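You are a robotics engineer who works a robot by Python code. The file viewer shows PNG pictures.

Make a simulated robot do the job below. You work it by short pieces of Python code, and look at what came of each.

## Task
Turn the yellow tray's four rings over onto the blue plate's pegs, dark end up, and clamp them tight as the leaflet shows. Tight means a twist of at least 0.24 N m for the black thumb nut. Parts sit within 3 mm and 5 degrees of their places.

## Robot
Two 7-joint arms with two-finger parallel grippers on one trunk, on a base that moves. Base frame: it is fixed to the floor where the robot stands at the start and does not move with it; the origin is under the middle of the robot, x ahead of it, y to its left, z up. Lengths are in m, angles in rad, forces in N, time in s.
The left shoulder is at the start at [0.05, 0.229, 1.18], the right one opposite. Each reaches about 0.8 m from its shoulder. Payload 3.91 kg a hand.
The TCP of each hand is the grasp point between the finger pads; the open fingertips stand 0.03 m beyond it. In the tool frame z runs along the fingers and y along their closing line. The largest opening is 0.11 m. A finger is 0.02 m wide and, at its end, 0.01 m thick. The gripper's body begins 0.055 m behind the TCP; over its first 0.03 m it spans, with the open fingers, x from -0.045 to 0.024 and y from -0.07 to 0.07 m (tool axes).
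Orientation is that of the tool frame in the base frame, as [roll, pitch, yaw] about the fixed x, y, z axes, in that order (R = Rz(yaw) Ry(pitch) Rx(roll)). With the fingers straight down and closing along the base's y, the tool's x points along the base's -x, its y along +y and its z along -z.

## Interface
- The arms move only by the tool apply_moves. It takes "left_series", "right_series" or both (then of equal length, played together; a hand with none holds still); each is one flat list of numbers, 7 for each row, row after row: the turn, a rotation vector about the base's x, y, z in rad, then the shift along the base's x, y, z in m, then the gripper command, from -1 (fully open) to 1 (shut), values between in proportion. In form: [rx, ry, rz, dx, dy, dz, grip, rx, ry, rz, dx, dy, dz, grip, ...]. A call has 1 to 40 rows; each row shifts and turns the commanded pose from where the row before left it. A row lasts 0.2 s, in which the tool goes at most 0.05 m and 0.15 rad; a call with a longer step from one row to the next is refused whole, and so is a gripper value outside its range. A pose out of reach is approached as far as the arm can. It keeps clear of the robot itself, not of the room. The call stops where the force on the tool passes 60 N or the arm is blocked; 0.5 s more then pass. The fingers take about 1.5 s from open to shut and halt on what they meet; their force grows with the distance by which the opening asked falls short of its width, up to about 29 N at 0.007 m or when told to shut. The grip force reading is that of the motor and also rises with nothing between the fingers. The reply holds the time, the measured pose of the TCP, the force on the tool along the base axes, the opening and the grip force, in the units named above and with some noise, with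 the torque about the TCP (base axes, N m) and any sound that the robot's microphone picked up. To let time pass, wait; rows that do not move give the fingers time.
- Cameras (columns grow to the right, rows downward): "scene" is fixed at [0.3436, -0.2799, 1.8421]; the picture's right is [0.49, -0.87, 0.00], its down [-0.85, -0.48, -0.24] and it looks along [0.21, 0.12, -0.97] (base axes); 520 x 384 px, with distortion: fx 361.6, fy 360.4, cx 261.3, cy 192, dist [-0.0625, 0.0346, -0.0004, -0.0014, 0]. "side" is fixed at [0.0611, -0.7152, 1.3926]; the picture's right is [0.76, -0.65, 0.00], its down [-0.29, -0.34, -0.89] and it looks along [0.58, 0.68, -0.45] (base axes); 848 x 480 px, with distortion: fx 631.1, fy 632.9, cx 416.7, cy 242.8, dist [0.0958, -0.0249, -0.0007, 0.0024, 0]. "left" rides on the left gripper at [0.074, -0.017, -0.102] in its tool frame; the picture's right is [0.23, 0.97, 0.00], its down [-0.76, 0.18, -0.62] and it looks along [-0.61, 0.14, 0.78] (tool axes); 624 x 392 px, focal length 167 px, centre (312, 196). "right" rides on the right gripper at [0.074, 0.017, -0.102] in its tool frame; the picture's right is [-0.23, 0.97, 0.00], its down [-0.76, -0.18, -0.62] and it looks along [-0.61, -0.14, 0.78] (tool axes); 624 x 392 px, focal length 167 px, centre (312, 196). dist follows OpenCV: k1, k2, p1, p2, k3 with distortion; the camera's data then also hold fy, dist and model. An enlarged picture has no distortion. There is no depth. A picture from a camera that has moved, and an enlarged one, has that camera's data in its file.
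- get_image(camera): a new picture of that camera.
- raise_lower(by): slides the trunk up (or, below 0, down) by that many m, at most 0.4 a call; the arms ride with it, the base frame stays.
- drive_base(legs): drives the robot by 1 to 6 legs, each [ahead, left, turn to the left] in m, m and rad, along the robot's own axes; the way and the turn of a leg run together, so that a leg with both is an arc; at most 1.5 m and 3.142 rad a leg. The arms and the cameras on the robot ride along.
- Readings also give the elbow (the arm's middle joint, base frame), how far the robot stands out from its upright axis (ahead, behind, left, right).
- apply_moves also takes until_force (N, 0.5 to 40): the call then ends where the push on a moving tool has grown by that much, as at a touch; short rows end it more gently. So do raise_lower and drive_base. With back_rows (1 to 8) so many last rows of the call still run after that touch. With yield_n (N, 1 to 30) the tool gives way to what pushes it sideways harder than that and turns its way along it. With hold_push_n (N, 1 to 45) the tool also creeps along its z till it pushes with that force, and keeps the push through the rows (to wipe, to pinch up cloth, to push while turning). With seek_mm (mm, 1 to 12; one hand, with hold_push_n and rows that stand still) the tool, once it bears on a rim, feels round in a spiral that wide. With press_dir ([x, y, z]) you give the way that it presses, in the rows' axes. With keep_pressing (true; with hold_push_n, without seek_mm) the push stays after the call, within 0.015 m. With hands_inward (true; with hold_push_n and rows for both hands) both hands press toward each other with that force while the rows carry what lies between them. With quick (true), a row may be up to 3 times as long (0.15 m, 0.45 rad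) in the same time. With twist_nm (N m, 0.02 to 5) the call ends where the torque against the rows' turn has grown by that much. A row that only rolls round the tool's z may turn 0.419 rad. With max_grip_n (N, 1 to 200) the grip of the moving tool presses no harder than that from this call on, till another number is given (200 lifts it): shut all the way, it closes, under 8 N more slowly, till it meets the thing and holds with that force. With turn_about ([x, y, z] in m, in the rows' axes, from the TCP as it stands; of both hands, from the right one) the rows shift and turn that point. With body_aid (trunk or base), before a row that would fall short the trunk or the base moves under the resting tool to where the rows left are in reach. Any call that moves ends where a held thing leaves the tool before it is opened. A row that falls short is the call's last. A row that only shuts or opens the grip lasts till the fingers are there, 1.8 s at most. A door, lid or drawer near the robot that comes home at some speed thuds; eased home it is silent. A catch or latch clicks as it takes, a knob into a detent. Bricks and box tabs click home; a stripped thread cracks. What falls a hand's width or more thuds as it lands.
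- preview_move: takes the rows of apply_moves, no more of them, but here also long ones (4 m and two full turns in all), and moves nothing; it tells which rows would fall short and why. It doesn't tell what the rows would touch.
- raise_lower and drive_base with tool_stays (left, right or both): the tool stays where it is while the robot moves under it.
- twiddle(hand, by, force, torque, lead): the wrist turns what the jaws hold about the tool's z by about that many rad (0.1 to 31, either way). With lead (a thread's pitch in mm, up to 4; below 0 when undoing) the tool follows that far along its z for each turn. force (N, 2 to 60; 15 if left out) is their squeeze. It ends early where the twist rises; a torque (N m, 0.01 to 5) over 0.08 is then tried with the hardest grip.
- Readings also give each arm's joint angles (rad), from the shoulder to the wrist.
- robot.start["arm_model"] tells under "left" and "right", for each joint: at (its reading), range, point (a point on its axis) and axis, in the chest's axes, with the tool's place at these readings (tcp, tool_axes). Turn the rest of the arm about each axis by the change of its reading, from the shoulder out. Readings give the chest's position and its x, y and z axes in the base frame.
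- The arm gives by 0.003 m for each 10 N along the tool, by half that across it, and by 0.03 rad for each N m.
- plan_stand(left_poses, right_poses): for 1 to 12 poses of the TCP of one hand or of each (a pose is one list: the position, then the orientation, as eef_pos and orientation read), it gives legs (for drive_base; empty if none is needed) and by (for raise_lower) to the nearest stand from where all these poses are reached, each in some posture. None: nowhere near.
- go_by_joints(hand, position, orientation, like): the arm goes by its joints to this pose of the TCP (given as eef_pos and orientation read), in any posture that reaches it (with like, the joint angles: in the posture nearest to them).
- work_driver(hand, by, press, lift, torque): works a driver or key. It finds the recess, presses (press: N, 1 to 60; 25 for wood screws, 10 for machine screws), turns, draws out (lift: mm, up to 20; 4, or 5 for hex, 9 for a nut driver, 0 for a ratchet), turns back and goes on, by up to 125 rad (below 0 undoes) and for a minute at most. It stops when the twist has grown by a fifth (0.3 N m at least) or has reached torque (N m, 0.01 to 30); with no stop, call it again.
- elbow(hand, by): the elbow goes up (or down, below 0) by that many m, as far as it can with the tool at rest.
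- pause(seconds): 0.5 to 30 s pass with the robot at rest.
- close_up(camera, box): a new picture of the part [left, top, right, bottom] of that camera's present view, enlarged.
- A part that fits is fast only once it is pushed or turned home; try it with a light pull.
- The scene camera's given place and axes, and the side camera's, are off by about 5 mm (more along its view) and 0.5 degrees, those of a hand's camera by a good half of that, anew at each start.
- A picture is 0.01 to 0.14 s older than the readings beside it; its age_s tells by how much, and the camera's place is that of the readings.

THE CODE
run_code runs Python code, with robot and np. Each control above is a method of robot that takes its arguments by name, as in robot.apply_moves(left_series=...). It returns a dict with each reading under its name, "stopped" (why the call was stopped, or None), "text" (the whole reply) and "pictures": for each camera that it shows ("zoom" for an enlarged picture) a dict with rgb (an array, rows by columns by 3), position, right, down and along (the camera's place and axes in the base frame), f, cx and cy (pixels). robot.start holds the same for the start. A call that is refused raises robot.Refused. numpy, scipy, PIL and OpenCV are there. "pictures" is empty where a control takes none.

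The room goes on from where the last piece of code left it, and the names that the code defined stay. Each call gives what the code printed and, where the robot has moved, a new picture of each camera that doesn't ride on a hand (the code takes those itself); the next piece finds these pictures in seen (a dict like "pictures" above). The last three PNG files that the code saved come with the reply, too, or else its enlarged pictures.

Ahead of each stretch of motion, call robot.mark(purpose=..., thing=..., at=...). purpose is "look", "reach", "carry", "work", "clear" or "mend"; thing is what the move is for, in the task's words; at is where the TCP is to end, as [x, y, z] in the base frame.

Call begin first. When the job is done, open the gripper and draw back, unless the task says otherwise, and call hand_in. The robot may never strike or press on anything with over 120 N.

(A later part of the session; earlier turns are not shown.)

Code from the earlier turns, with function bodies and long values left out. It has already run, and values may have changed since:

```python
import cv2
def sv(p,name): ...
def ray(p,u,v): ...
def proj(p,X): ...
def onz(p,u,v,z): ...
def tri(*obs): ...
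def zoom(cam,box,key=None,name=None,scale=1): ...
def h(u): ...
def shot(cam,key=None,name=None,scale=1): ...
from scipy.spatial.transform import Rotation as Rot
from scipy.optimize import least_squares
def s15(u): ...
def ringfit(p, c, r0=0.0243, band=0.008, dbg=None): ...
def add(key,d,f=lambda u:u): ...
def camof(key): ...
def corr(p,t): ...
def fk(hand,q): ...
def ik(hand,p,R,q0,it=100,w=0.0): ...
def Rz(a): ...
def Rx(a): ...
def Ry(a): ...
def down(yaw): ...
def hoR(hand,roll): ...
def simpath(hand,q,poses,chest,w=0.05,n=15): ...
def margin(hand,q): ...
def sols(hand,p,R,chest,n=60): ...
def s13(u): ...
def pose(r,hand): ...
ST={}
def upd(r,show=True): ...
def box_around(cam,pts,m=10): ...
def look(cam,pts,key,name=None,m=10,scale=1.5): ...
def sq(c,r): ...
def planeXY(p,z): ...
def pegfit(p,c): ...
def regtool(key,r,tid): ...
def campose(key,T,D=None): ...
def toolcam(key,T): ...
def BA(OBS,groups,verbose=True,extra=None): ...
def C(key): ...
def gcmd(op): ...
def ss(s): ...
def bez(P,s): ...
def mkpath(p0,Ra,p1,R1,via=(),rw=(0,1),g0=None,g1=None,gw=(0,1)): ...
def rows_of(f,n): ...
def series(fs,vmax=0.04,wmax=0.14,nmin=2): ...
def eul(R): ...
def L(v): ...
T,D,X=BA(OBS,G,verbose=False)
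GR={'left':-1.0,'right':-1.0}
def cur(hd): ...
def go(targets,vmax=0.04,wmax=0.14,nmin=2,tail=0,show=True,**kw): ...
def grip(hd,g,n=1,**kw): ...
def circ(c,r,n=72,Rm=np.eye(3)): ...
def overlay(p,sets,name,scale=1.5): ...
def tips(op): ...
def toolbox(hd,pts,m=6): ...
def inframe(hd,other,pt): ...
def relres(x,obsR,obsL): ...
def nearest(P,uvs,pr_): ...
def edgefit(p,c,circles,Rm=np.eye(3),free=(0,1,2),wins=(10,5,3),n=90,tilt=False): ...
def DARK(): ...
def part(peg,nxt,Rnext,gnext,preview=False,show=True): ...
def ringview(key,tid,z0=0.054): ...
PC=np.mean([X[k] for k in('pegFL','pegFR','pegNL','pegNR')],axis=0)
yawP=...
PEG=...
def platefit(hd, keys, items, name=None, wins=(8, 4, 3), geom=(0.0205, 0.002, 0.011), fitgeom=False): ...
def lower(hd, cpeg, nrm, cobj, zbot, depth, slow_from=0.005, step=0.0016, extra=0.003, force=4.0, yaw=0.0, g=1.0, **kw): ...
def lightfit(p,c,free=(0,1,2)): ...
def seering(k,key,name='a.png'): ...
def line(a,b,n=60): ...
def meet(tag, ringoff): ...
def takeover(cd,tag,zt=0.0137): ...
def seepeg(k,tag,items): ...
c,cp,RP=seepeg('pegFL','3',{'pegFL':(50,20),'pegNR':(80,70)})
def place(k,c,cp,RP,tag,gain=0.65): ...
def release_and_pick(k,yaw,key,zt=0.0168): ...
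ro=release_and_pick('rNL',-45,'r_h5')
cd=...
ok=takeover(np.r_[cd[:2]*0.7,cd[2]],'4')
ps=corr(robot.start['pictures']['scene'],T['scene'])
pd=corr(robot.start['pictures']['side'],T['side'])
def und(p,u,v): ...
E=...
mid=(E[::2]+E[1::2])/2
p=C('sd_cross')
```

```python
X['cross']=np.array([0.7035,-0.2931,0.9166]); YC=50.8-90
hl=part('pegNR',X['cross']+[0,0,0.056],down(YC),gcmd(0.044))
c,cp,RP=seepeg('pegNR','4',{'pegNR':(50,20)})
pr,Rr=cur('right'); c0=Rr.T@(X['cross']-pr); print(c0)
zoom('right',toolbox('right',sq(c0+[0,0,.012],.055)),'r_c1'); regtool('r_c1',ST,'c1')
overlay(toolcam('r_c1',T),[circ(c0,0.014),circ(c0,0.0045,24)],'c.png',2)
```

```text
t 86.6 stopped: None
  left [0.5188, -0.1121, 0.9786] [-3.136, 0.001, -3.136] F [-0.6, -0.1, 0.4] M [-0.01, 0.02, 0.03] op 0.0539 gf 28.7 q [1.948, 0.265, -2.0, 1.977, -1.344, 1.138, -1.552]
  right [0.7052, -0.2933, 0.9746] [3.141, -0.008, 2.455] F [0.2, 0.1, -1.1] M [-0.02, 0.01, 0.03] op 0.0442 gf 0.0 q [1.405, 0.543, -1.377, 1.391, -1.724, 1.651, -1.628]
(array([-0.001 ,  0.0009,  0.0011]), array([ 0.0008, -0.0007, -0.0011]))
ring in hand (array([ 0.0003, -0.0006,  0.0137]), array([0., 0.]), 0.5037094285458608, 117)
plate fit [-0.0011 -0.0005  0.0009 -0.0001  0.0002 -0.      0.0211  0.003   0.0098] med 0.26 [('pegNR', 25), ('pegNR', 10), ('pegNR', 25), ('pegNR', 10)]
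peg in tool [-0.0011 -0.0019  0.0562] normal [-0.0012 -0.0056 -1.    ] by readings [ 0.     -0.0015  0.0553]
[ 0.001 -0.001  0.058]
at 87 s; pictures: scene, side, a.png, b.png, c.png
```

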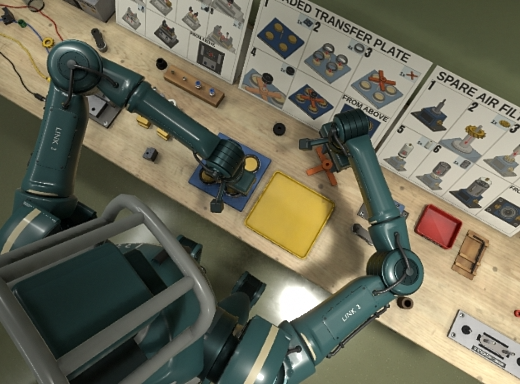

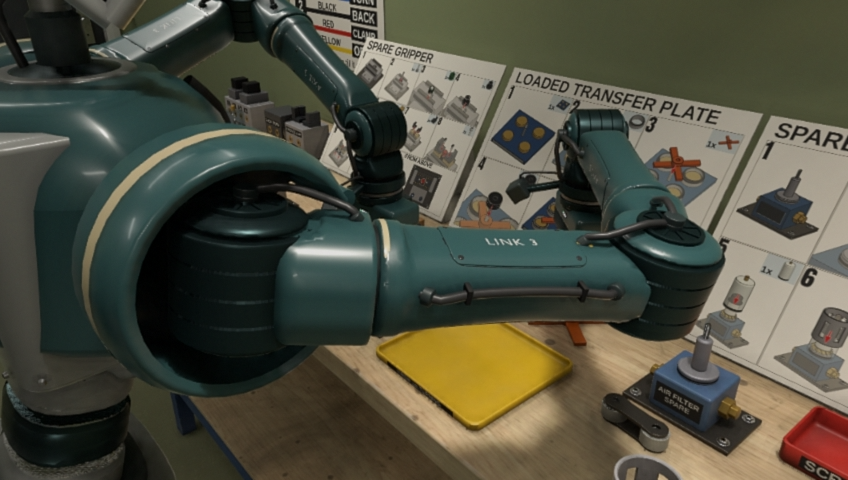

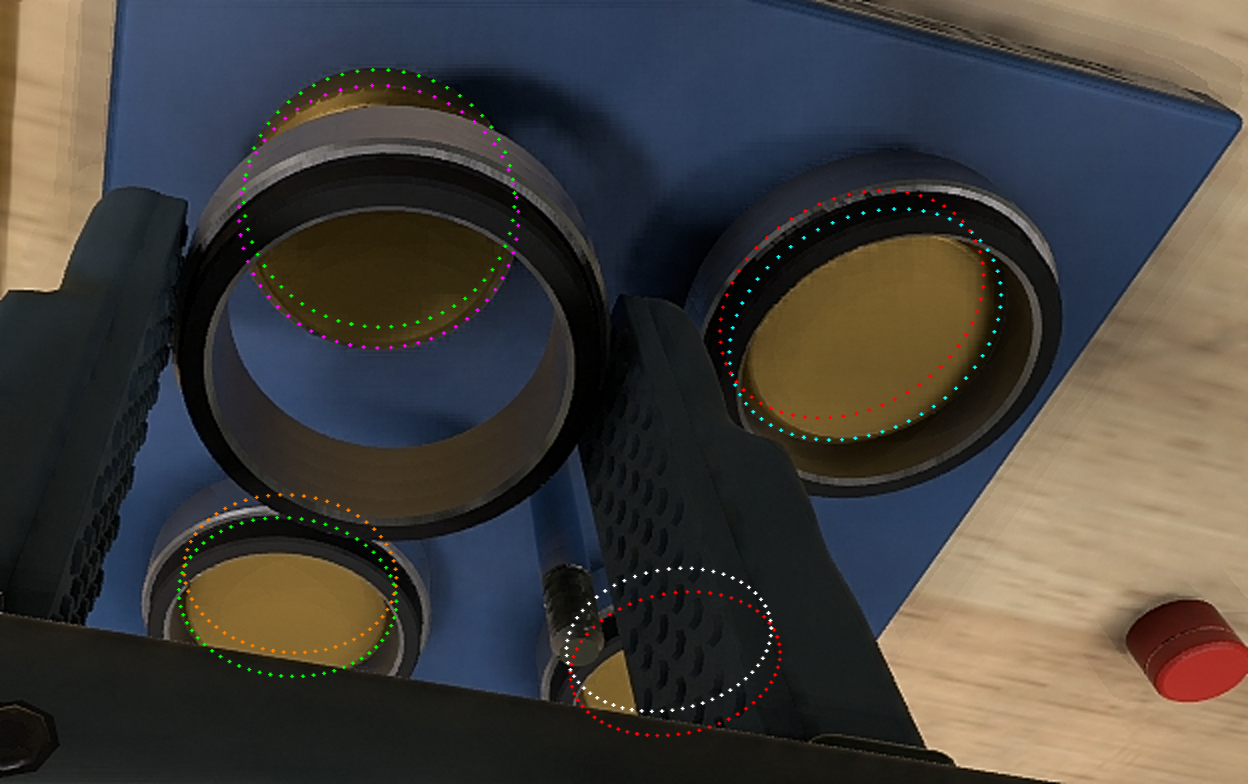

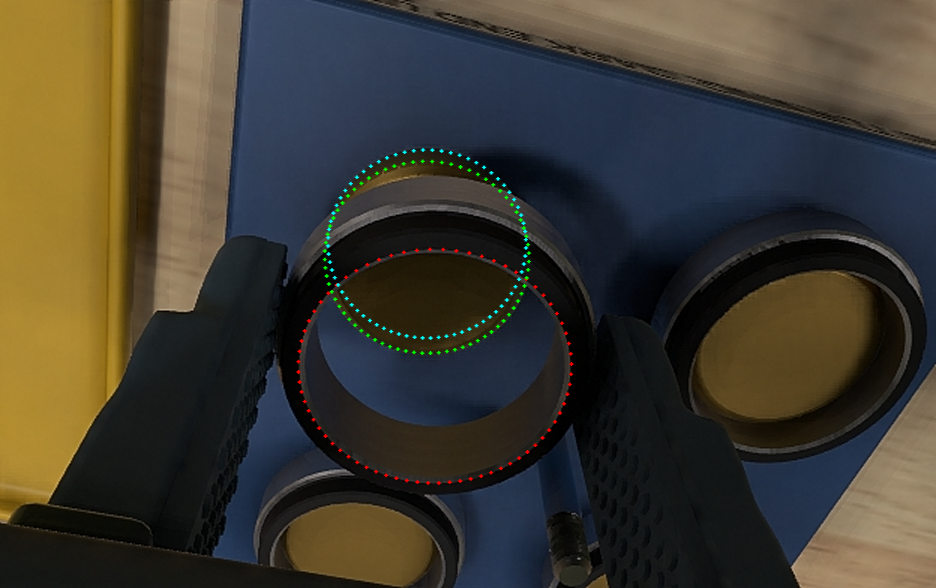

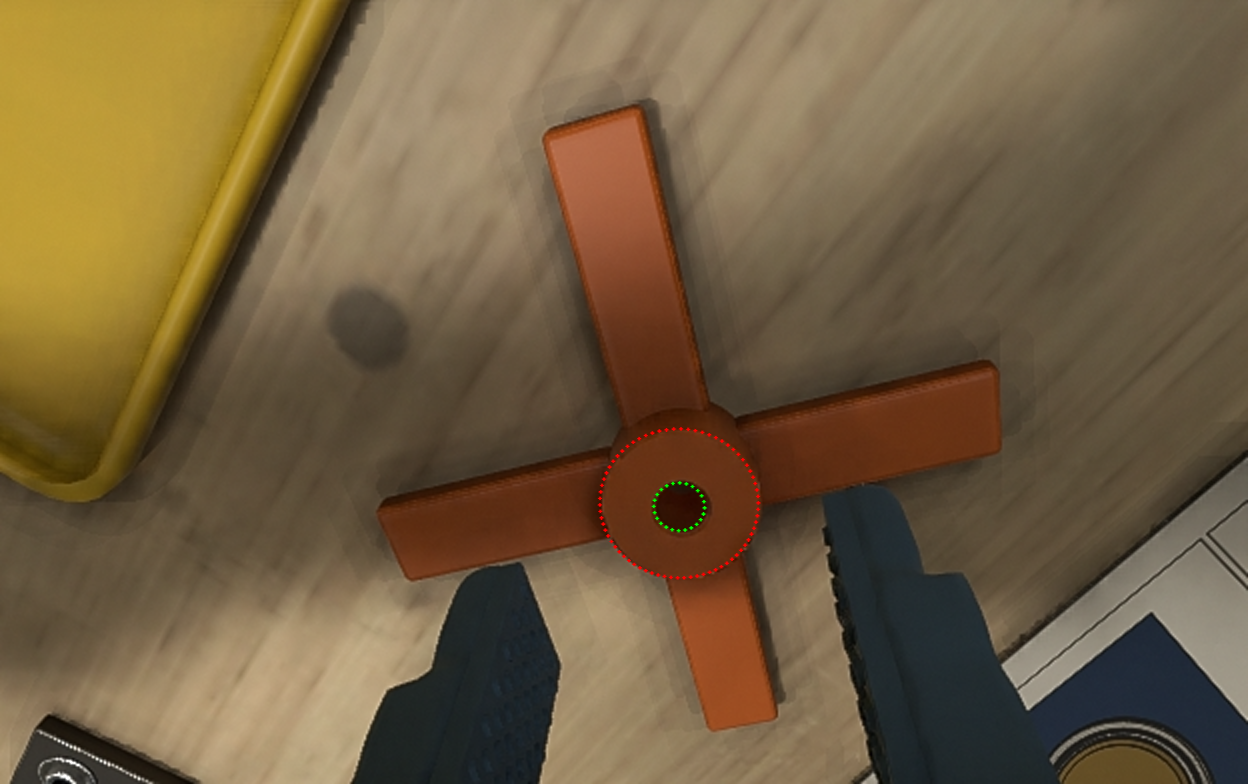

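```python
place('pegNR',c,cp,RP,'4',gain=0.55)
```

```text
shift [ 0.0008 -0.001  -0.025 ] expected end [ 0.5196 -0.1131  0.9438] 17
t 89.9 stopped: stopped in row 14 (left hand): the force on the tool changed by as much as was asked; the commanded pose now lies on the row's line, as far along as the tool got
  left [0.5189, -0.1135, 0.9463] [-3.139, -0.006, -3.139] F [-1.9, -2.5, 0.9] M [-0.12, 0.05, -0.03] op 0.0539 gf 29.2 q [1.894, 0.23, -2.059, 1.953, -1.398, 1.08, -1.538]
  right [0.705, -0.2935, 0.9747] [3.141, -0.008, 2.455] F [-0.7, 0.2, -0.2] M [0.04, 0.02, 0.0] op 0.0442 gf 0.1 q [1.403, 0.543, -1.377, 1.391, -1.726, 1.649, -1.628]
(array([ 0.0002, -0.0006,  0.0139]), array([0., 0.]), 0.4939547075319899, 120)
at 90 s; pictures: scene, side, a.png
```

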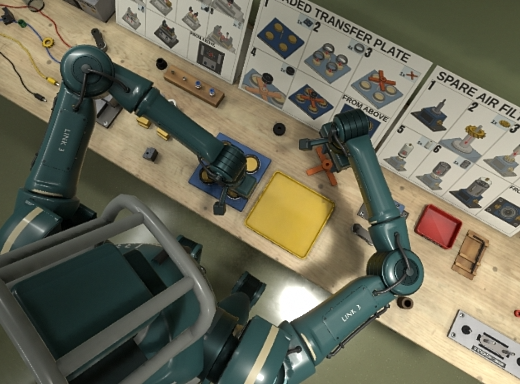

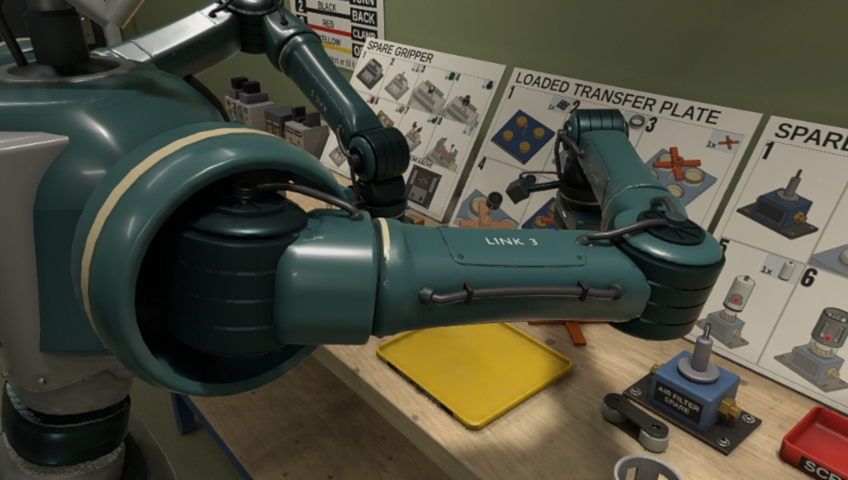

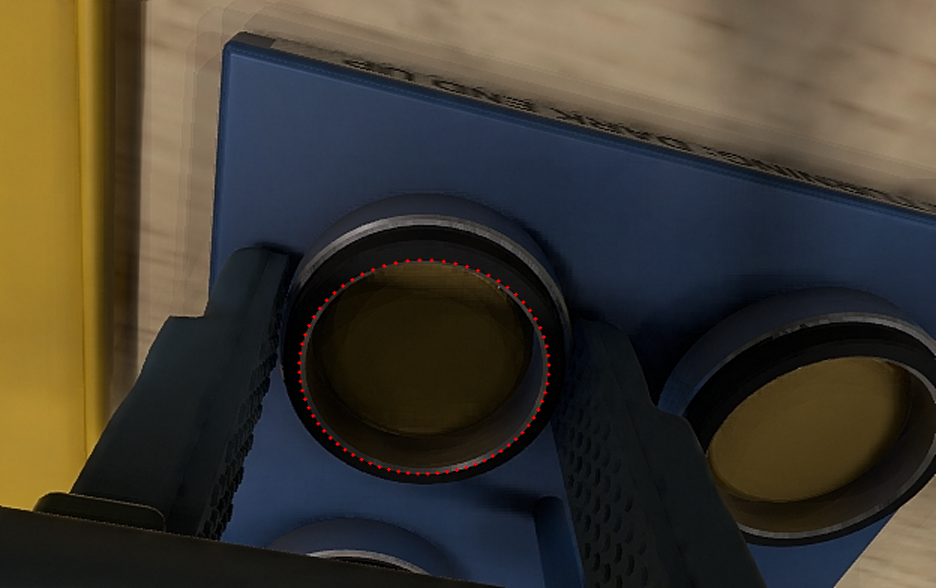

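```python
pr,Rr=cur('right'); pl,Rl=cur('left')
gp=np.r_[pr[:2]+0.5*(X['cross']-pr)[:2],0.9362]
robot.mark(purpose='reach',thing='orange cross clamp',at=L(gp))
r=go({'right':dict(p=gp,R=down(YC),via=[np.r_[gp[:2],pr[2]-0.015]]),'left':dict(p=pl,g=gcmd(0.068),gw=(0,0.2))},vmax=0.012)
pr,Rr=cur('right'); c0=Rr.T@(X['cross']-pr); print(c0)
zoom('right',toolbox('right',sq([0,0,.025],.04)),'r_c2')
HUB=[(0.014,0,115,245,0),(0.0046,0,0,360,1)]
p=toolcam('r_c2',T); f=edgefit(p,c0,[(0.0046,0,0,360,1)],free=(0,1),wins=(12,6,3)); print(f)
overlay(p,[circ(f[0],0.014),circ(f[0],0.0046,24)],'a.png',1.5)
if not r['stopped'] and np.linalg.norm(ST['right_contact_force'])<2.6 and abs(f[0][0])<0.003:
    pl,Rl=cur('left'); PARK=np.array([0.53,0.15,1.08])
    robot.mark(purpose='clear',thing='left hand away from the blue plate, as the right grips the cross',at=L(PARK))
    go({'right':dict(p=pr,g=1.0,gw=(0,0.01)),'left':dict(p=PARK,via=[pl+[0,0,0.06],pl+[0,0,0.15]],R=down(0))})
    zoom('right',toolbox('right',sq([0,0,.025],.06)),'r_c3')
    p=toolcam('r_c3',T); f=edgefit(p,f[0]*[1,0,1],[(0.0046,0,0,360,1)],free=(0,1),wins=(12,6,3)); print(f)
    overlay(p,[circ(f[0],0.014),circ(f[0],0.0046,24)],'b.png',2)
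    zoom('scene',[180,128,285,215],'sc_p4','c.png',1.5)
```

```text
t 91.9 stopped: None
  left [0.5201, -0.1137, 0.9456] [3.14, 0.001, -3.139] F [-0.2, -0.6, -0.8] M [0.0, 0.02, 0.04] op 0.0679 gf 0.0 q [1.895, 0.229, -2.063, 1.955, -1.407, 1.08, -1.532]
  right [0.7053, -0.2933, 0.937] [-3.141, 0.003, 2.456] F [-1.5, -2.0, 5.9] M [0.02, -0.01, -0.02] op 0.0438 gf 0.0 q [1.346, 0.538, -1.407, 1.379, -1.77, 1.581, -1.632]
[ 0.0016 -0.001   0.0204]
(array([ 0.0001, -0.0004,  0.0204]), array([0., 0.]), 0.27981366081506376, 88)
at 92 s; pictures: scene, side, a.png
```

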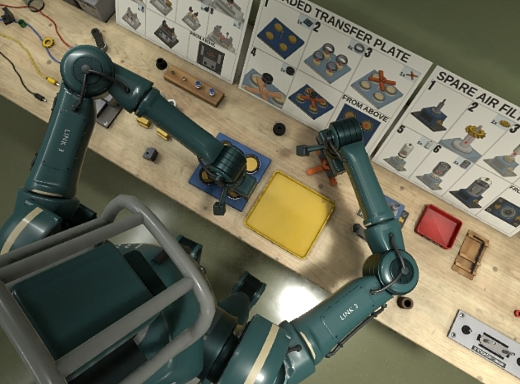

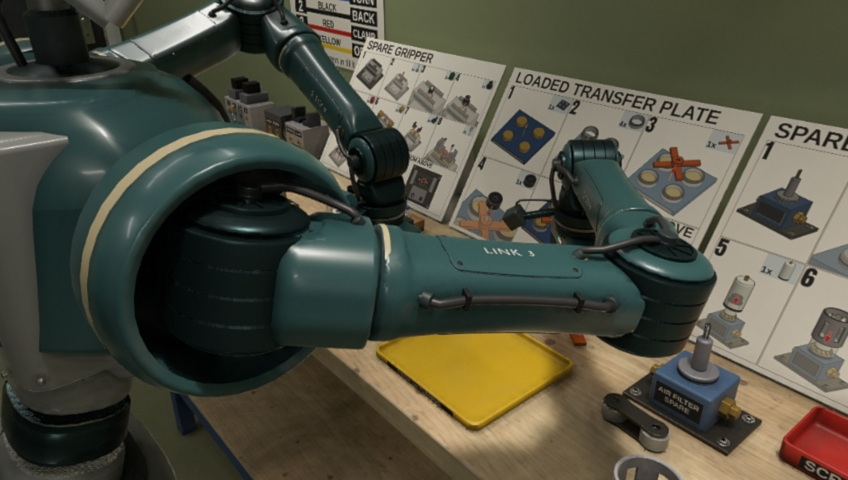

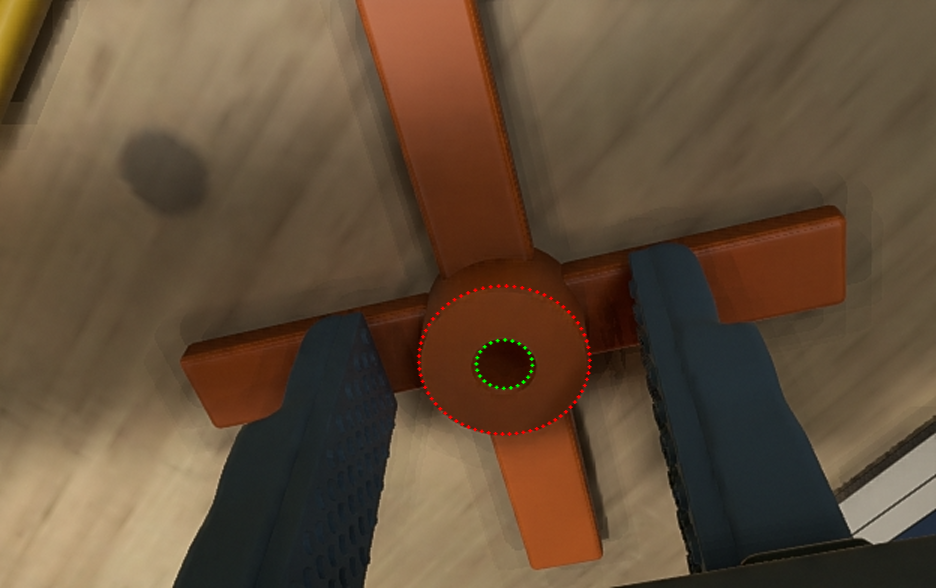

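```python
pl,Rl=cur('left'); PARK=np.array([0.53,0.15,1.08])
robot.mark(purpose='reach',thing='orange cross clamp (left hand draws back)',at=L(pr+[0,0,0.001]))
s=series({'left':mkpath(pl,Rl,PARK,down(0),via=[pl+[0,0,0.06],pl+[0,0,0.15]],g0=GR['left'],g1=GR['left'])})
n=len(s['left_series'])//7
s['right_series']=[0,0,0,0,0,0.002,GR['right']]+[0,0,0,0,0,0,GR['right']]+[0,0,0,0,0,0,1.0]*(n-2)
r=upd(robot.apply_moves(**s)); GR['right']=1.0
zoom('right',toolbox('right',sq([0,0,.03],.06)),'r_c3')
p=toolcam('r_c3',T); f=edgefit(p,f[0]*[1,0,1]+[0,0,.001],[(0.0046,0,0,360,1)],free=(0,1),wins=(8,5,3)); print(f)
overlay(p,[circ(f[0],0.014),circ(f[0],0.0046,24)],'b.png',2)
zoom('scene',[180,128,285,215],'sc_p4','c.png',2)
```

```text
t 95.4 stopped: None
  left [0.5297, 0.1502, 1.0769] [3.141, 0.001, -3.139] F [-0.2, 1.1, -0.7] M [0.04, 0.0, 0.02] op 0.0679 gf 0.1 q [2.211, 1.164, -2.012, 2.143, -1.285, 1.571, -2.213]
  right [0.7032, -0.2928, 0.9377] [-3.139, 0.001, 2.458] F [0.1, 0.2, -0.3] M [-0.12, 0.08, -0.02] op 0.0273 gf 29.0 q [1.347, 0.536, -1.407, 1.375, -1.77, 1.583, -1.634]
(array([-0.0002, -0.0004,  0.0214]), array([0., 0.]), 0.25894393120678794, 90)
at 95 s; pictures: scene, side, b.png, c.png
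```

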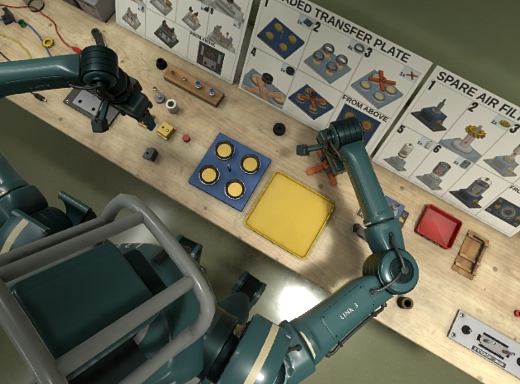

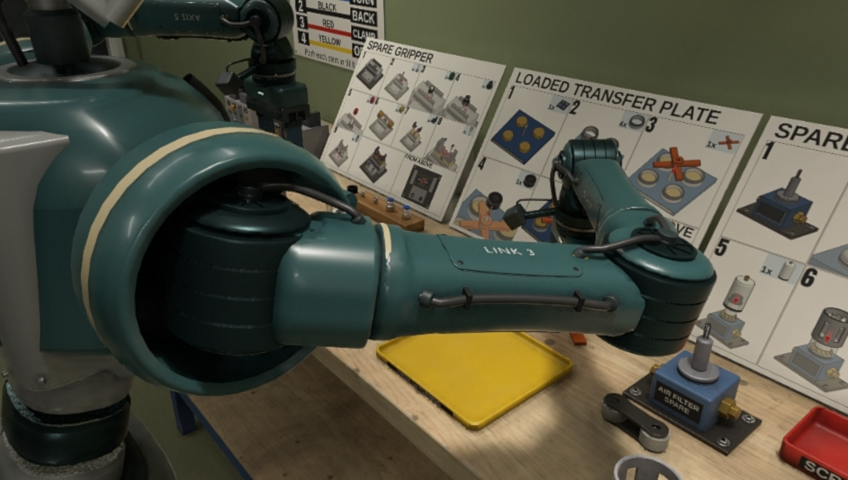

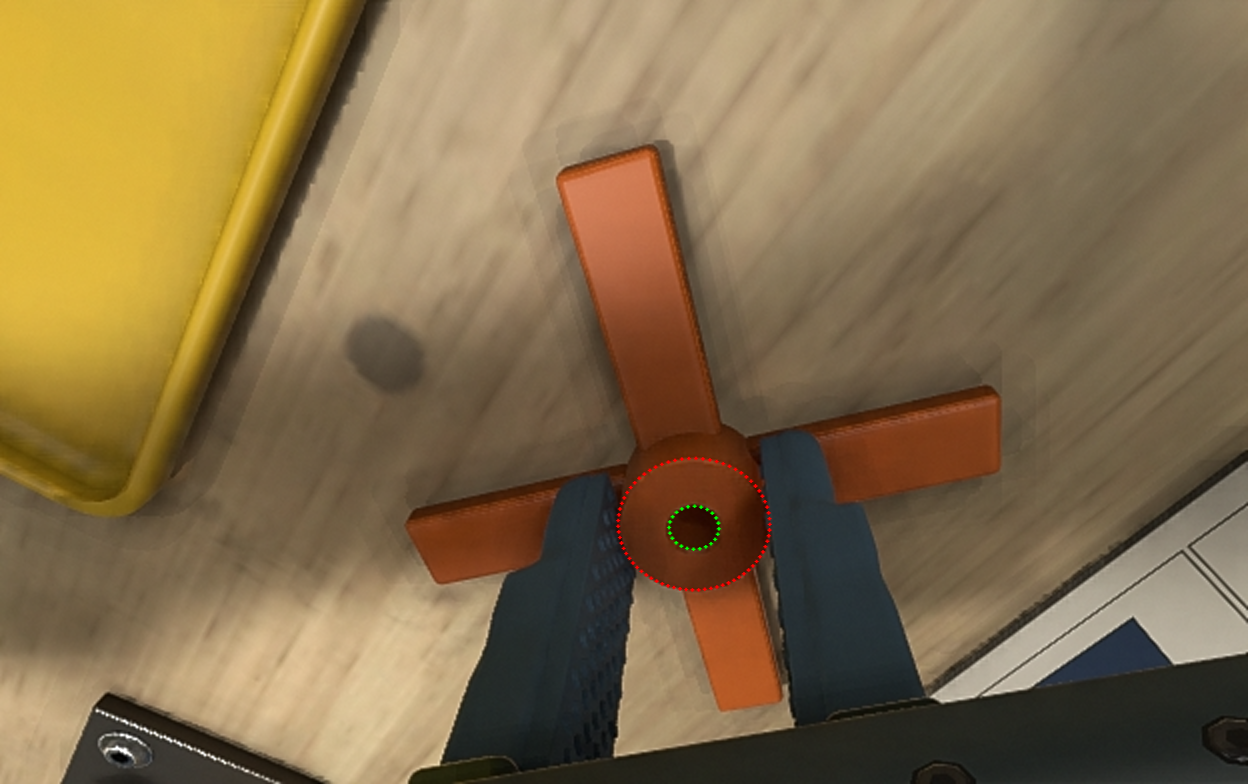

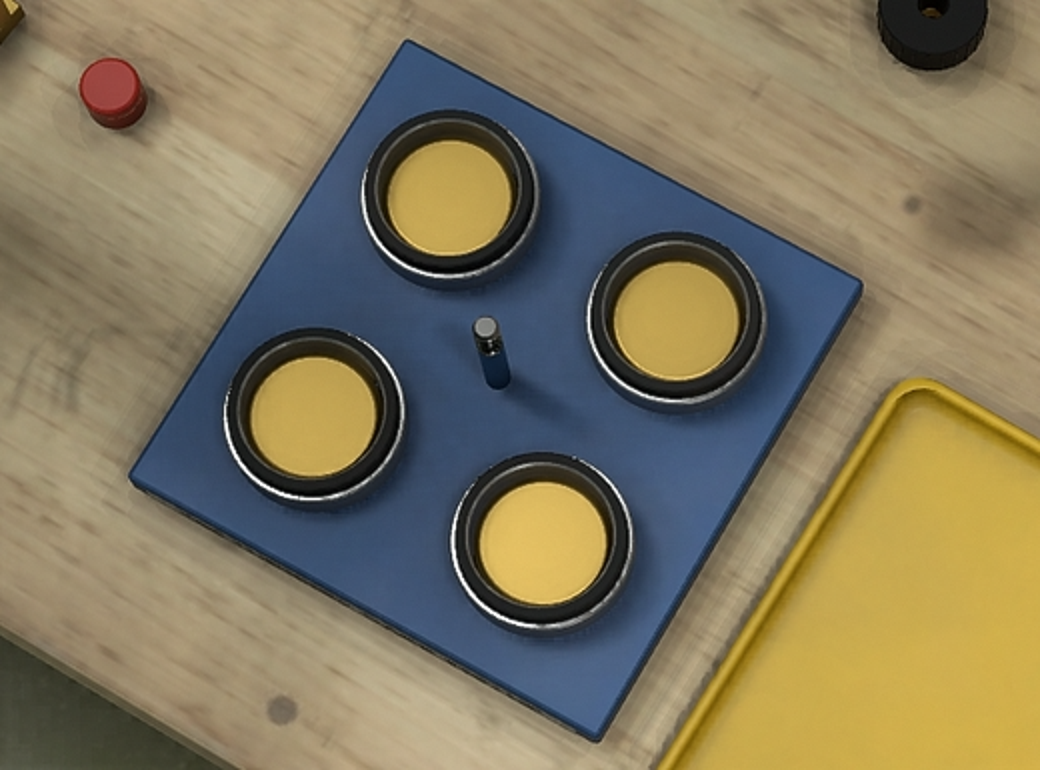

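```python
p=toolcam('r_c3',T)
E=np.array([onz(p,h(u),h(v),0.0325) for u,v in [(557,178),(658,146),(1000,393),(1000,473),(781,701),(720,712),(440,584),(406,522)]]); mid=(E[::2]+E[1::2])/2
print(mid,mid.mean(0)); a1=np.arctan2(*(mid[0]-mid[2])[1::-1]); a2=np.arctan2(*(mid[1]-mid[3])[1::-1])-np.pi/2; print(np.degrees([a1,a2]))
crossyaw=(a1+a2)/2
YP=np.degrees(yawP)-45+np.degrees(crossyaw); print(YP)
hub=f[0].copy()
STUD=np.array([0.5586,-0.0736,0.9619])
hv=STUD+[0,0,0.0386+0.009]
pr,Rr=cur('right')
robot.mark(purpose='carry',thing='orange cross clamp onto the stud',at=L(hv))
r=go({'right':dict(p=hv,R=down(YP),via=[pr+[0,0,0.03],pr+[0,0,0.13],hv+[0,0,0.025]],rw=(0.2,0.9))},vmax=0.035)
pr,Rr=cur('right')
zoom('right',toolbox('right',[Rr.T@(q-pr) for kk in PEG for q in sq(X[kk],.03)],3),'r_c4'); print(regtool('r_c4',ST,'c4'))
p=toolcam('r_c4',T)
overlay(p,[circ(hub,0.0046,24)]+[circ(Rr.T@(X[k]-pr),0.0184,40) for k in PEG],'a.png',2)
look('left',sq(STUD+[0,0,.01],.05),'l_c4','b.png',m=4); regtool('l_c4',ST,'c4');
```

```text
[[ 0.0579  0.0002  0.0325]
 [-0.0003  0.0581  0.0325]
 [-0.0585 -0.0005  0.0325]
 [ 0.0001 -0.0577  0.0325]] [-0.0002  0.      0.0325]
[0.3754 0.1974]
-44.32812963650797
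t 99.2 stopped: None
  left [0.5295, 0.1485, 1.0783] [3.14, 0.001, -3.139] F [-0.3, 0.0, 0.3] M [-0.06, 0.0, -0.01] op 0.0679 gf 0.1 q [2.234, 1.155, -2.042, 2.145, -1.281, 1.559, -2.213]
  right [0.5589, -0.0755, 1.01] [3.141, 0.001, 2.369] F [0.6, -0.6, -1.9] M [0.0, 0.0, 0.01] op 0.0273 gf 29.0 q [1.504, 0.11, -1.461, 1.642, -1.63, 1.679, -0.843]
(array([0.0016, 0.0001, 0.0005]), array([-0.0003,  0.0007,  0.0005]))
at 99 s; pictures: scene, side, a.png, b.png
```

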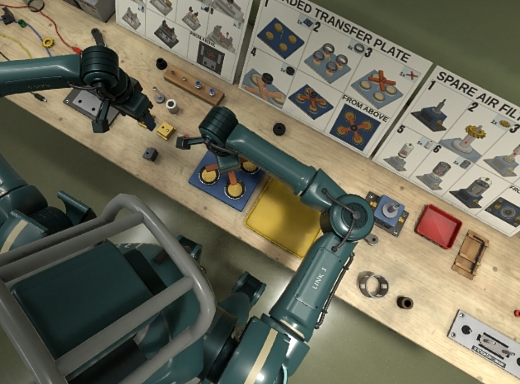

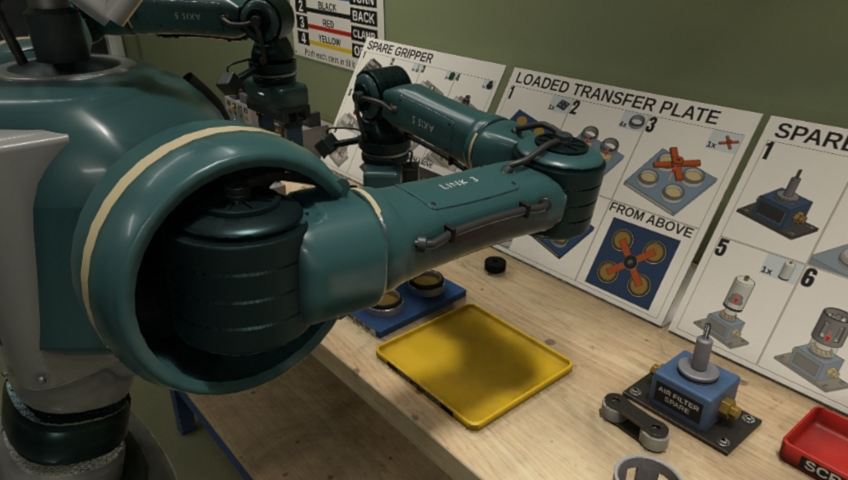

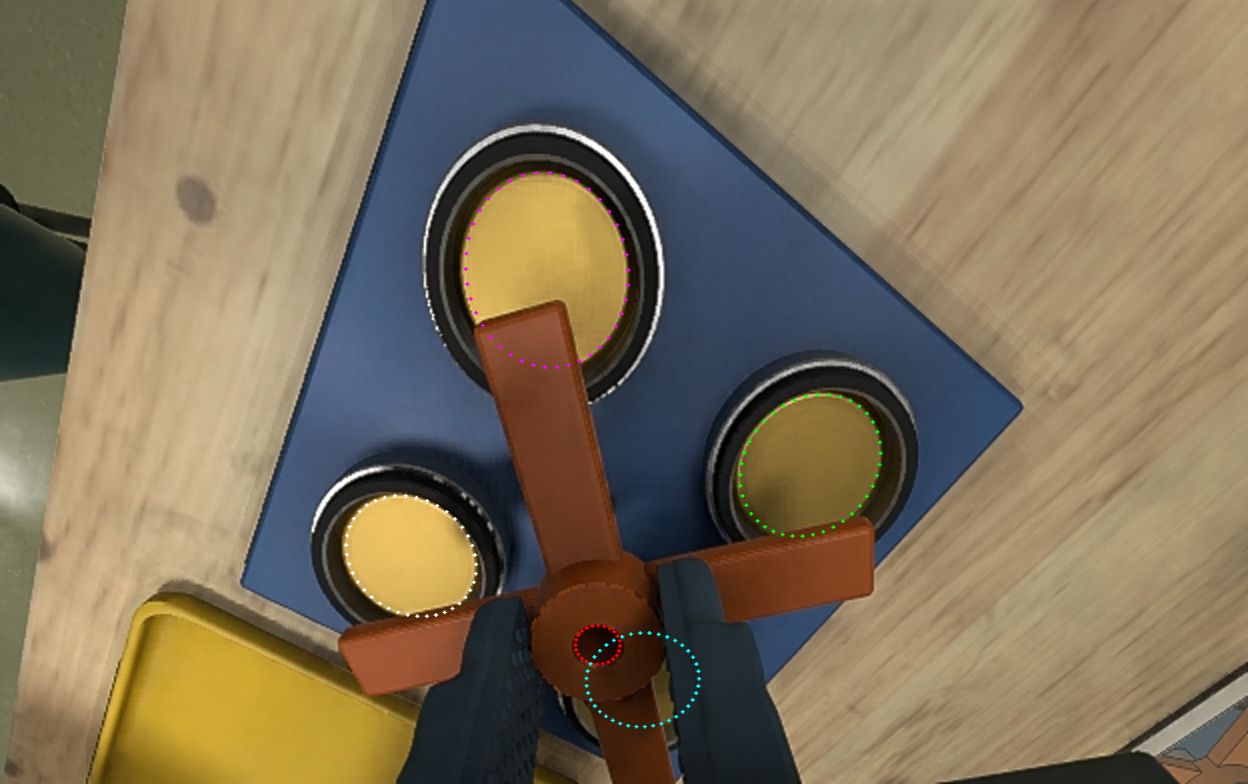

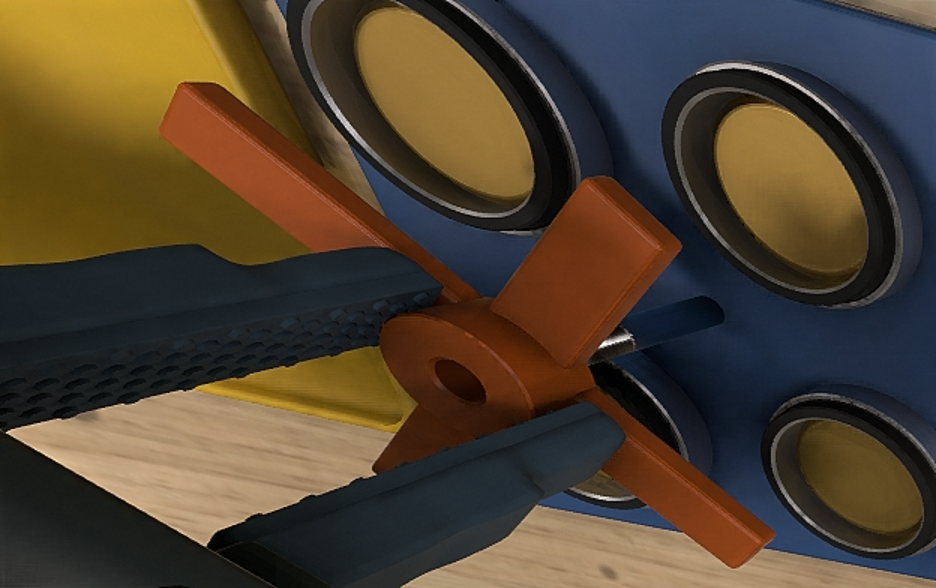

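```python
def discfit(hd,keys,ks,name=None,wins=(7,4,3),r=0.0184,rs=0.003):
    pl,Rl=cur(hd); t0=Rl.T@(PC-pl); Ra=Rl.T@Rz(yawP); x=np.r_[np.zeros(6),r]
    def P3(x,k,a): return t0+x[:3]+(PEG[k]+np.stack([x[6]*np.cos(a),x[6]*np.sin(a),0*a],1))@(Rot.from_rotvec(x[3:6]).as_matrix()@Ra).T
    for w in wins:
        obs=[]
        for key in keys:
            p=toolcam(key,T); im=cv2.GaussianBlur(np.asarray(p['rgb']).astype(np.float32),(0,0),0.7); ch=np.log(im[...,1]+15); gr=im[...,1]/(im[...,0]+1); br=im[...,2]/(im[...,0]+1)
            for k in ks:
                a=np.linspace(0,2*np.pi,90,endpoint=False)
                uv=proj(p,P3(x,k,a)); tn=proj(p,P3(x,k,a+.01))-uv; nn=np.stack([tn[:,1],-tn[:,0]],1); nn/=np.linalg.norm(nn,axis=1)[:,None]
                x2=x.copy(); x2[6]+=.001; nn*=np.sign(((proj(p,P3(x2,k,a))-uv)*nn).sum(1))[:,None]
                ts=np.arange(-w,w+.01,.25); S_=(uv[:,None]+nn[:,None]*ts[None,:,None]).astype(np.float32)
                rm=lambda I:cv2.remap(I,S_[...,0],S_[...,1],cv2.INTER_LINEAR)
                v=rm(ch); g=-np.gradient(v,axis=1); i=g.argmax(1); G_=rm(gr); B_=rm(br); j=np.minimum(i+6,len(ts)-1); ar=np.arange(len(a))
                ok=(i>0)&(i<len(ts)-1)&(G_[:,0]>0.66)&(B_[:,0]<0.55)&(G_[ar,j]>0.66)&(B_[ar,j]<0.6)&(uv>3).all(1)&(uv[:,0]<620)&(uv[:,1]<388)
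                obs.append((p,k,a[ok],(uv+nn*ts[i][:,None])[ok],nn[ok]))
        def f(x): return np.concatenate([((proj(p,P3(x,k,a))-e)*nn).sum(1) for p,k,a,e,nn in obs if len(a)]+[x[3:6]/rs,[(x[6]-r)/0.0002]])
        s=least_squares(f,x,loss='cauchy',f_scale=0.7,x_scale=0.001); x=s.x
    print('disc fit',x,'med',np.median(abs(s.fun)).round(2),[(o[1],len(o[2])) for o in obs])
    a=np.linspace(0,2*np.pi,40)
    if name: overlay(toolcam(keys[0],T),[P3(x,k,a) for k in PEG],name,2)
    return t0+x[:3],Rot.from_rotvec(x[3:6]).as_matrix()@Ra
tP,RP=discfit('right',['r_c4'],['pegNL','pegFL','pegNR'],'a.png')
st=tP+RP[:,2]*0.0386; print('stud top in tool',st,'normal',RP[:,2],'by readings',Rr.T@(STUD-pr),'plate diag yaw',np.degrees(np.arctan2(*(RP@PEG['pegNL'])[1::-1])))
f=edgefit(toolcam('r_c4',T),hub,[(0.0046,0,0,360,1)],free=(0,1),wins=(5,3)); print(f)
# left camera: hub hole against the stud's foot
pL=C('l_c4')
print('hub top',onz(pL,s15(460),s15(381),pr[2]-0.0214),'stud foot',onz(pL,s15(710),s15(311),0.9128),'stud band',onz(pL,s15(628),s15(339),0.947))
print('tri hub',tri((pL,s15(460),s15(381)),(C('r_c4'),*proj(toolcam('r_c4',T),f[0])[0])))
```

```text
disc fit [-0.     -0.0005 -0.0003  0.0007  0.0001  0.0002  0.019 ] med 0.23 [('pegNL', 60), ('pegFL', 47), ('pegNR', 61)]
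stud top in tool [0.0016 0.0007 0.0478] normal [-0.0011  0.0013 -1.    ] by readings [0.0016 0.0011 0.0481] plate diag yaw 0.3589258835968839
(array([-0.0003, -0.0003,  0.0214]), array([0., 0.]), 0.47934075544046517, 90)
hub top [ 0.5609 -0.0769  0.9886] stud foot [ 0.5603 -0.0748  0.9128] stud band [ 0.5601 -0.0723  0.947 ]
tri hub (array([ 0.5595, -0.0748,  0.9906]), [0.00033064983387858513, 0.0003306498338786829])
at 99 s; pictures: a.png
```

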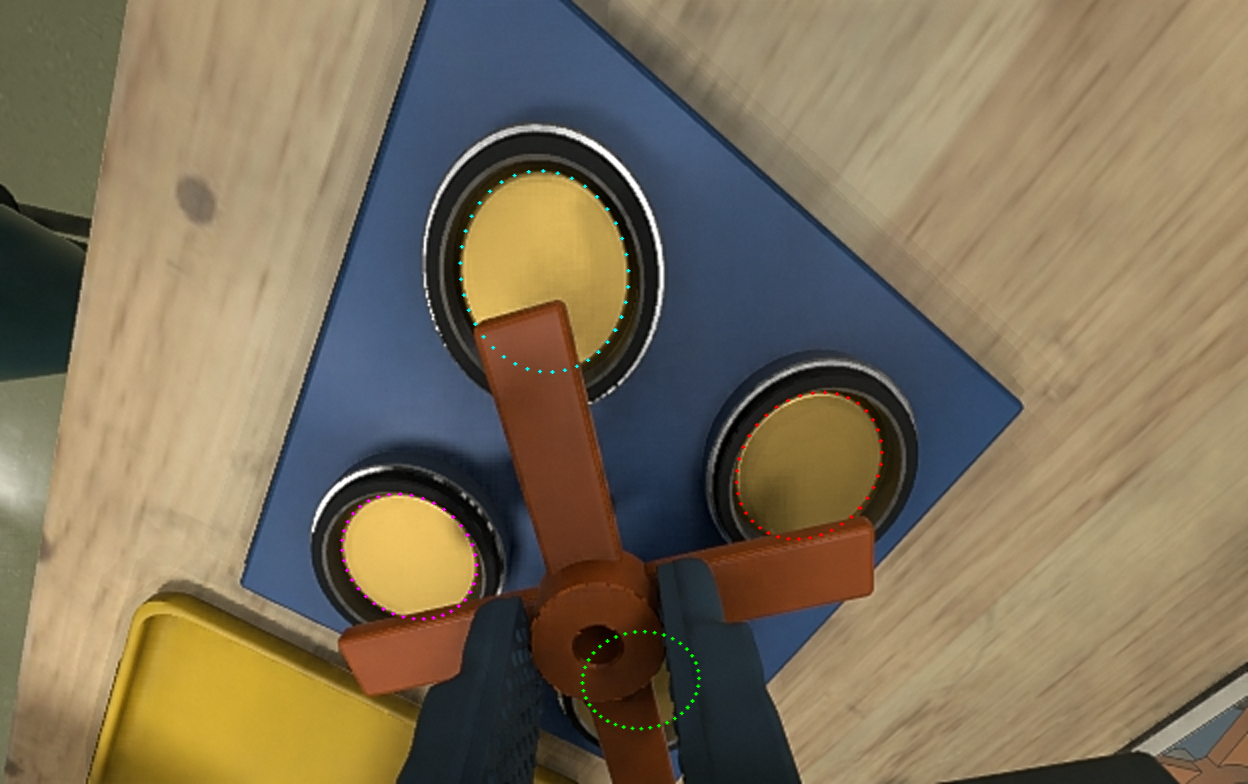

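```python
hub=f[0]
def nudge(hd,dxy_tool,dz,n=3,g=None,**kw):
    pr,Rr=cur(hd); d=Rr@np.r_[dxy_tool,0]; d[2]=0; g=GR[hd] if g is None else g
    w=np.array([0.6,0.4]+[0]*(n-2))
    return upd(robot.apply_moves(**{hd+'_series':[float(v) for i in range(n) for v in np.r_[0,0,0,d*w[i]+[0,0,dz/n],g]]},**kw))
def seestud(key,name='a.png',ks=('pegNL','pegFL','pegNR')):
    pr,Rr=cur('right')
    zoom('right',toolbox('right',[Rr.T@(q-pr) for kk in PEG for q in sq(X[kk],.025)],3),key); regtool(key,ST,key)
    tP,RP=discfit('right',[key],ks,name,r=0.019)
    st=tP+RP[:,2]*0.0386; print('stud top in tool',st,'normal',RP[:,2],'by readings',Rr.T@(STUD-pr),'diag yaw',np.degrees(np.arctan2(*(RP@PEG['pegNL'])[1::-1])))
    return st,RP
nudge('right',0.65*(st-hub)[:2],-0.006)
st,RP=seestud('r_c5'); print('error',(st-hub)[:2])
look('left',sq(STUD+[0,0,.01],.04),'l_c5','b.png',m=4);
```

```text
t 100.2 stopped: None
  left [0.5296, 0.1486, 1.0783] [3.14, -0.001, -3.139] F [-0.8, 0.3, -0.1] M [-0.01, 0.0, 0.01] op 0.0679 gf 0.1 q [2.234, 1.155, -2.042, 2.145, -1.281, 1.559, -2.213]
  right [0.5587, -0.0732, 1.0044] [3.141, 0.0, 2.369] F [-0.4, 0.1, -2.4] M [0.0, 0.01, 0.0] op 0.0273 gf 29.5 q [1.494, 0.103, -1.471, 1.639, -1.641, 1.669, -0.841]
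disc fit [-0.0003 -0.0002 -0.0014  0.0016 -0.0002  0.0012  0.0189] med 0.27 [('pegNL', 59), ('pegFL', 34), ('pegNR', 43)]
stud top in tool [-0.0004 -0.0005  0.0411] normal [ 0.0002  0.0022 -1.    ] by readings [-0.0002 -0.0004  0.0425] diag yaw 0.41921856125899404
error [-0.0002 -0.0002]
at 100 s; pictures: scene, side, a.png, b.png
```

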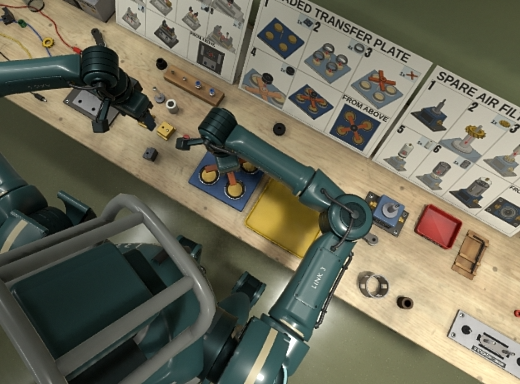

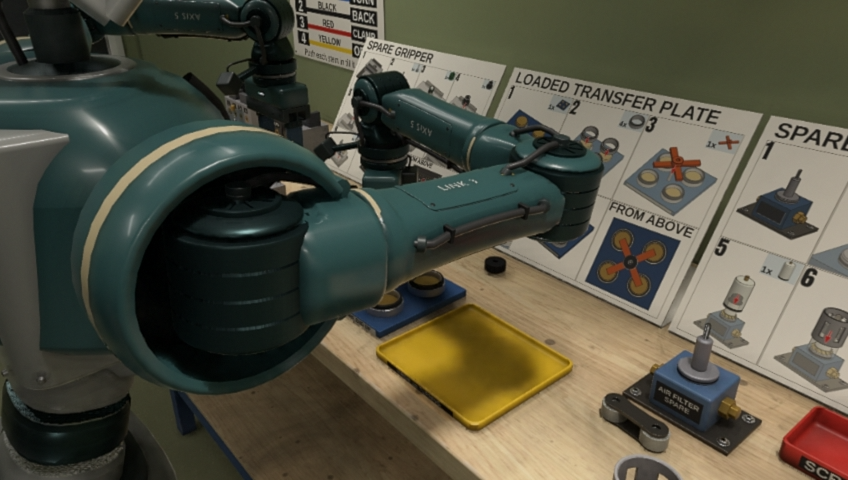

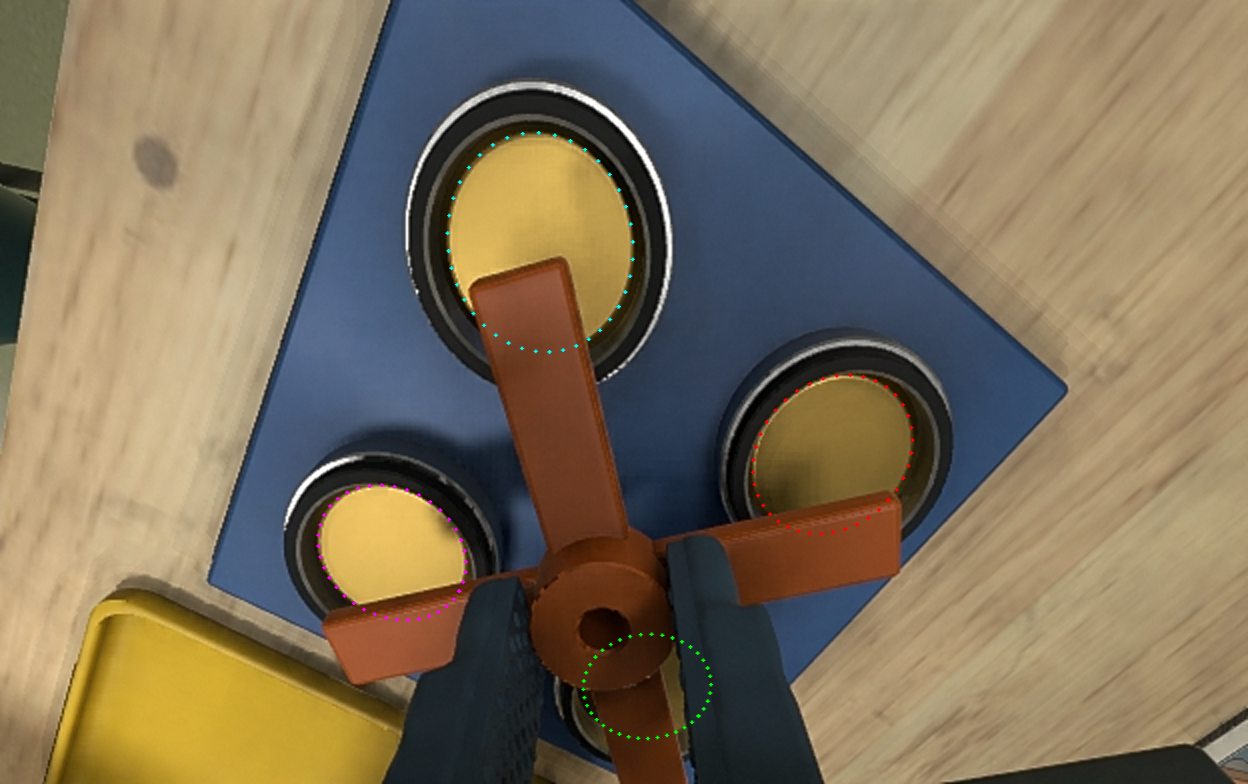

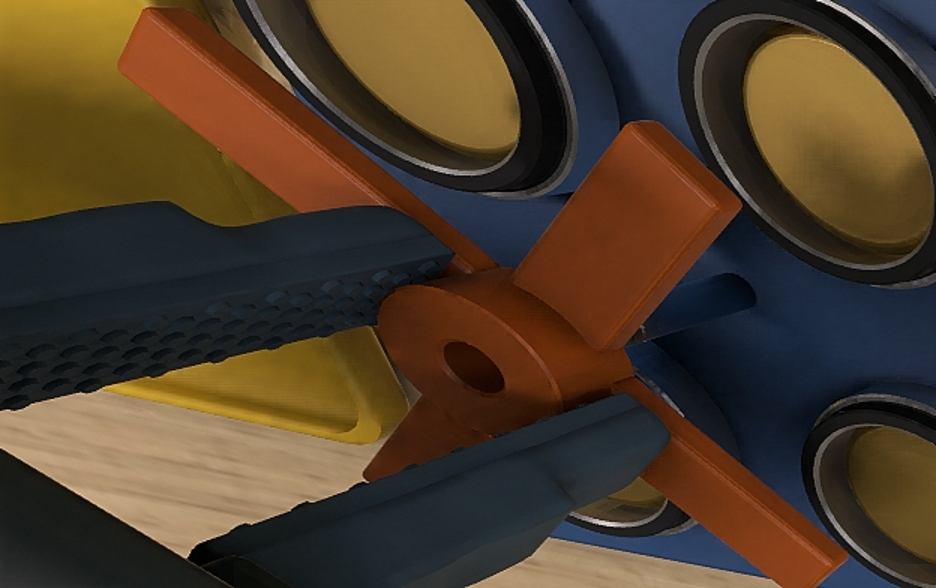

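```python
steps=[0.0016]*5+[0.0035]*6+[0.0016]*6
robot.mark(purpose='carry',thing='orange cross clamp down the stud onto the rings',at=L(cur('right')[0]-[0,0,0.0345]))
r=upd(robot.apply_moves(right_series=[float(v) for d in steps for v in (0,0,0,0,0,-d,1.0)],until_force=4.5))
st,RP=seestud('r_c6')
look('left',sq(STUD+[0,0,-.01],.06),'l_c6','b.png',m=4);
```

```text
t 104.1 stopped: stopped in row 17 (right hand): the force on the tool changed by as much as was asked; the commanded pose now lies on the row's line, as far along as the tool got
  left [0.5295, 0.1485, 1.0783] [3.14, -0.001, -3.139] F [-0.7, -0.1, -0.4] M [0.0, -0.02, 0.0] op 0.0679 gf 0.0 q [2.234, 1.155, -2.042, 2.145, -1.281, 1.559, -2.213]
  right [0.5592, -0.0736, 0.9684] [3.141, 0.0, 2.369] F [-0.4, -0.3, -2.1] M [-0.03, -0.02, 0.0] op 0.0273 gf 28.9 q [1.443, 0.11, -1.522, 1.634, -1.696, 1.614, -0.85]
disc fit [ 0.0007  0.     -0.0001  0.0024  0.0194  0.0012  0.0188] med 0.25 [('pegNL', 75), ('pegFL', 40), ('pegNR', 46)]
stud top in tool [ 0.0004 -0.0003  0.0064] normal [-0.0194  0.003  -0.9998] by readings [ 0.0004 -0.0004  0.0065] diag yaw 0.41903290458750203
at 104 s; pictures: scene, side, a.png, b.png
```

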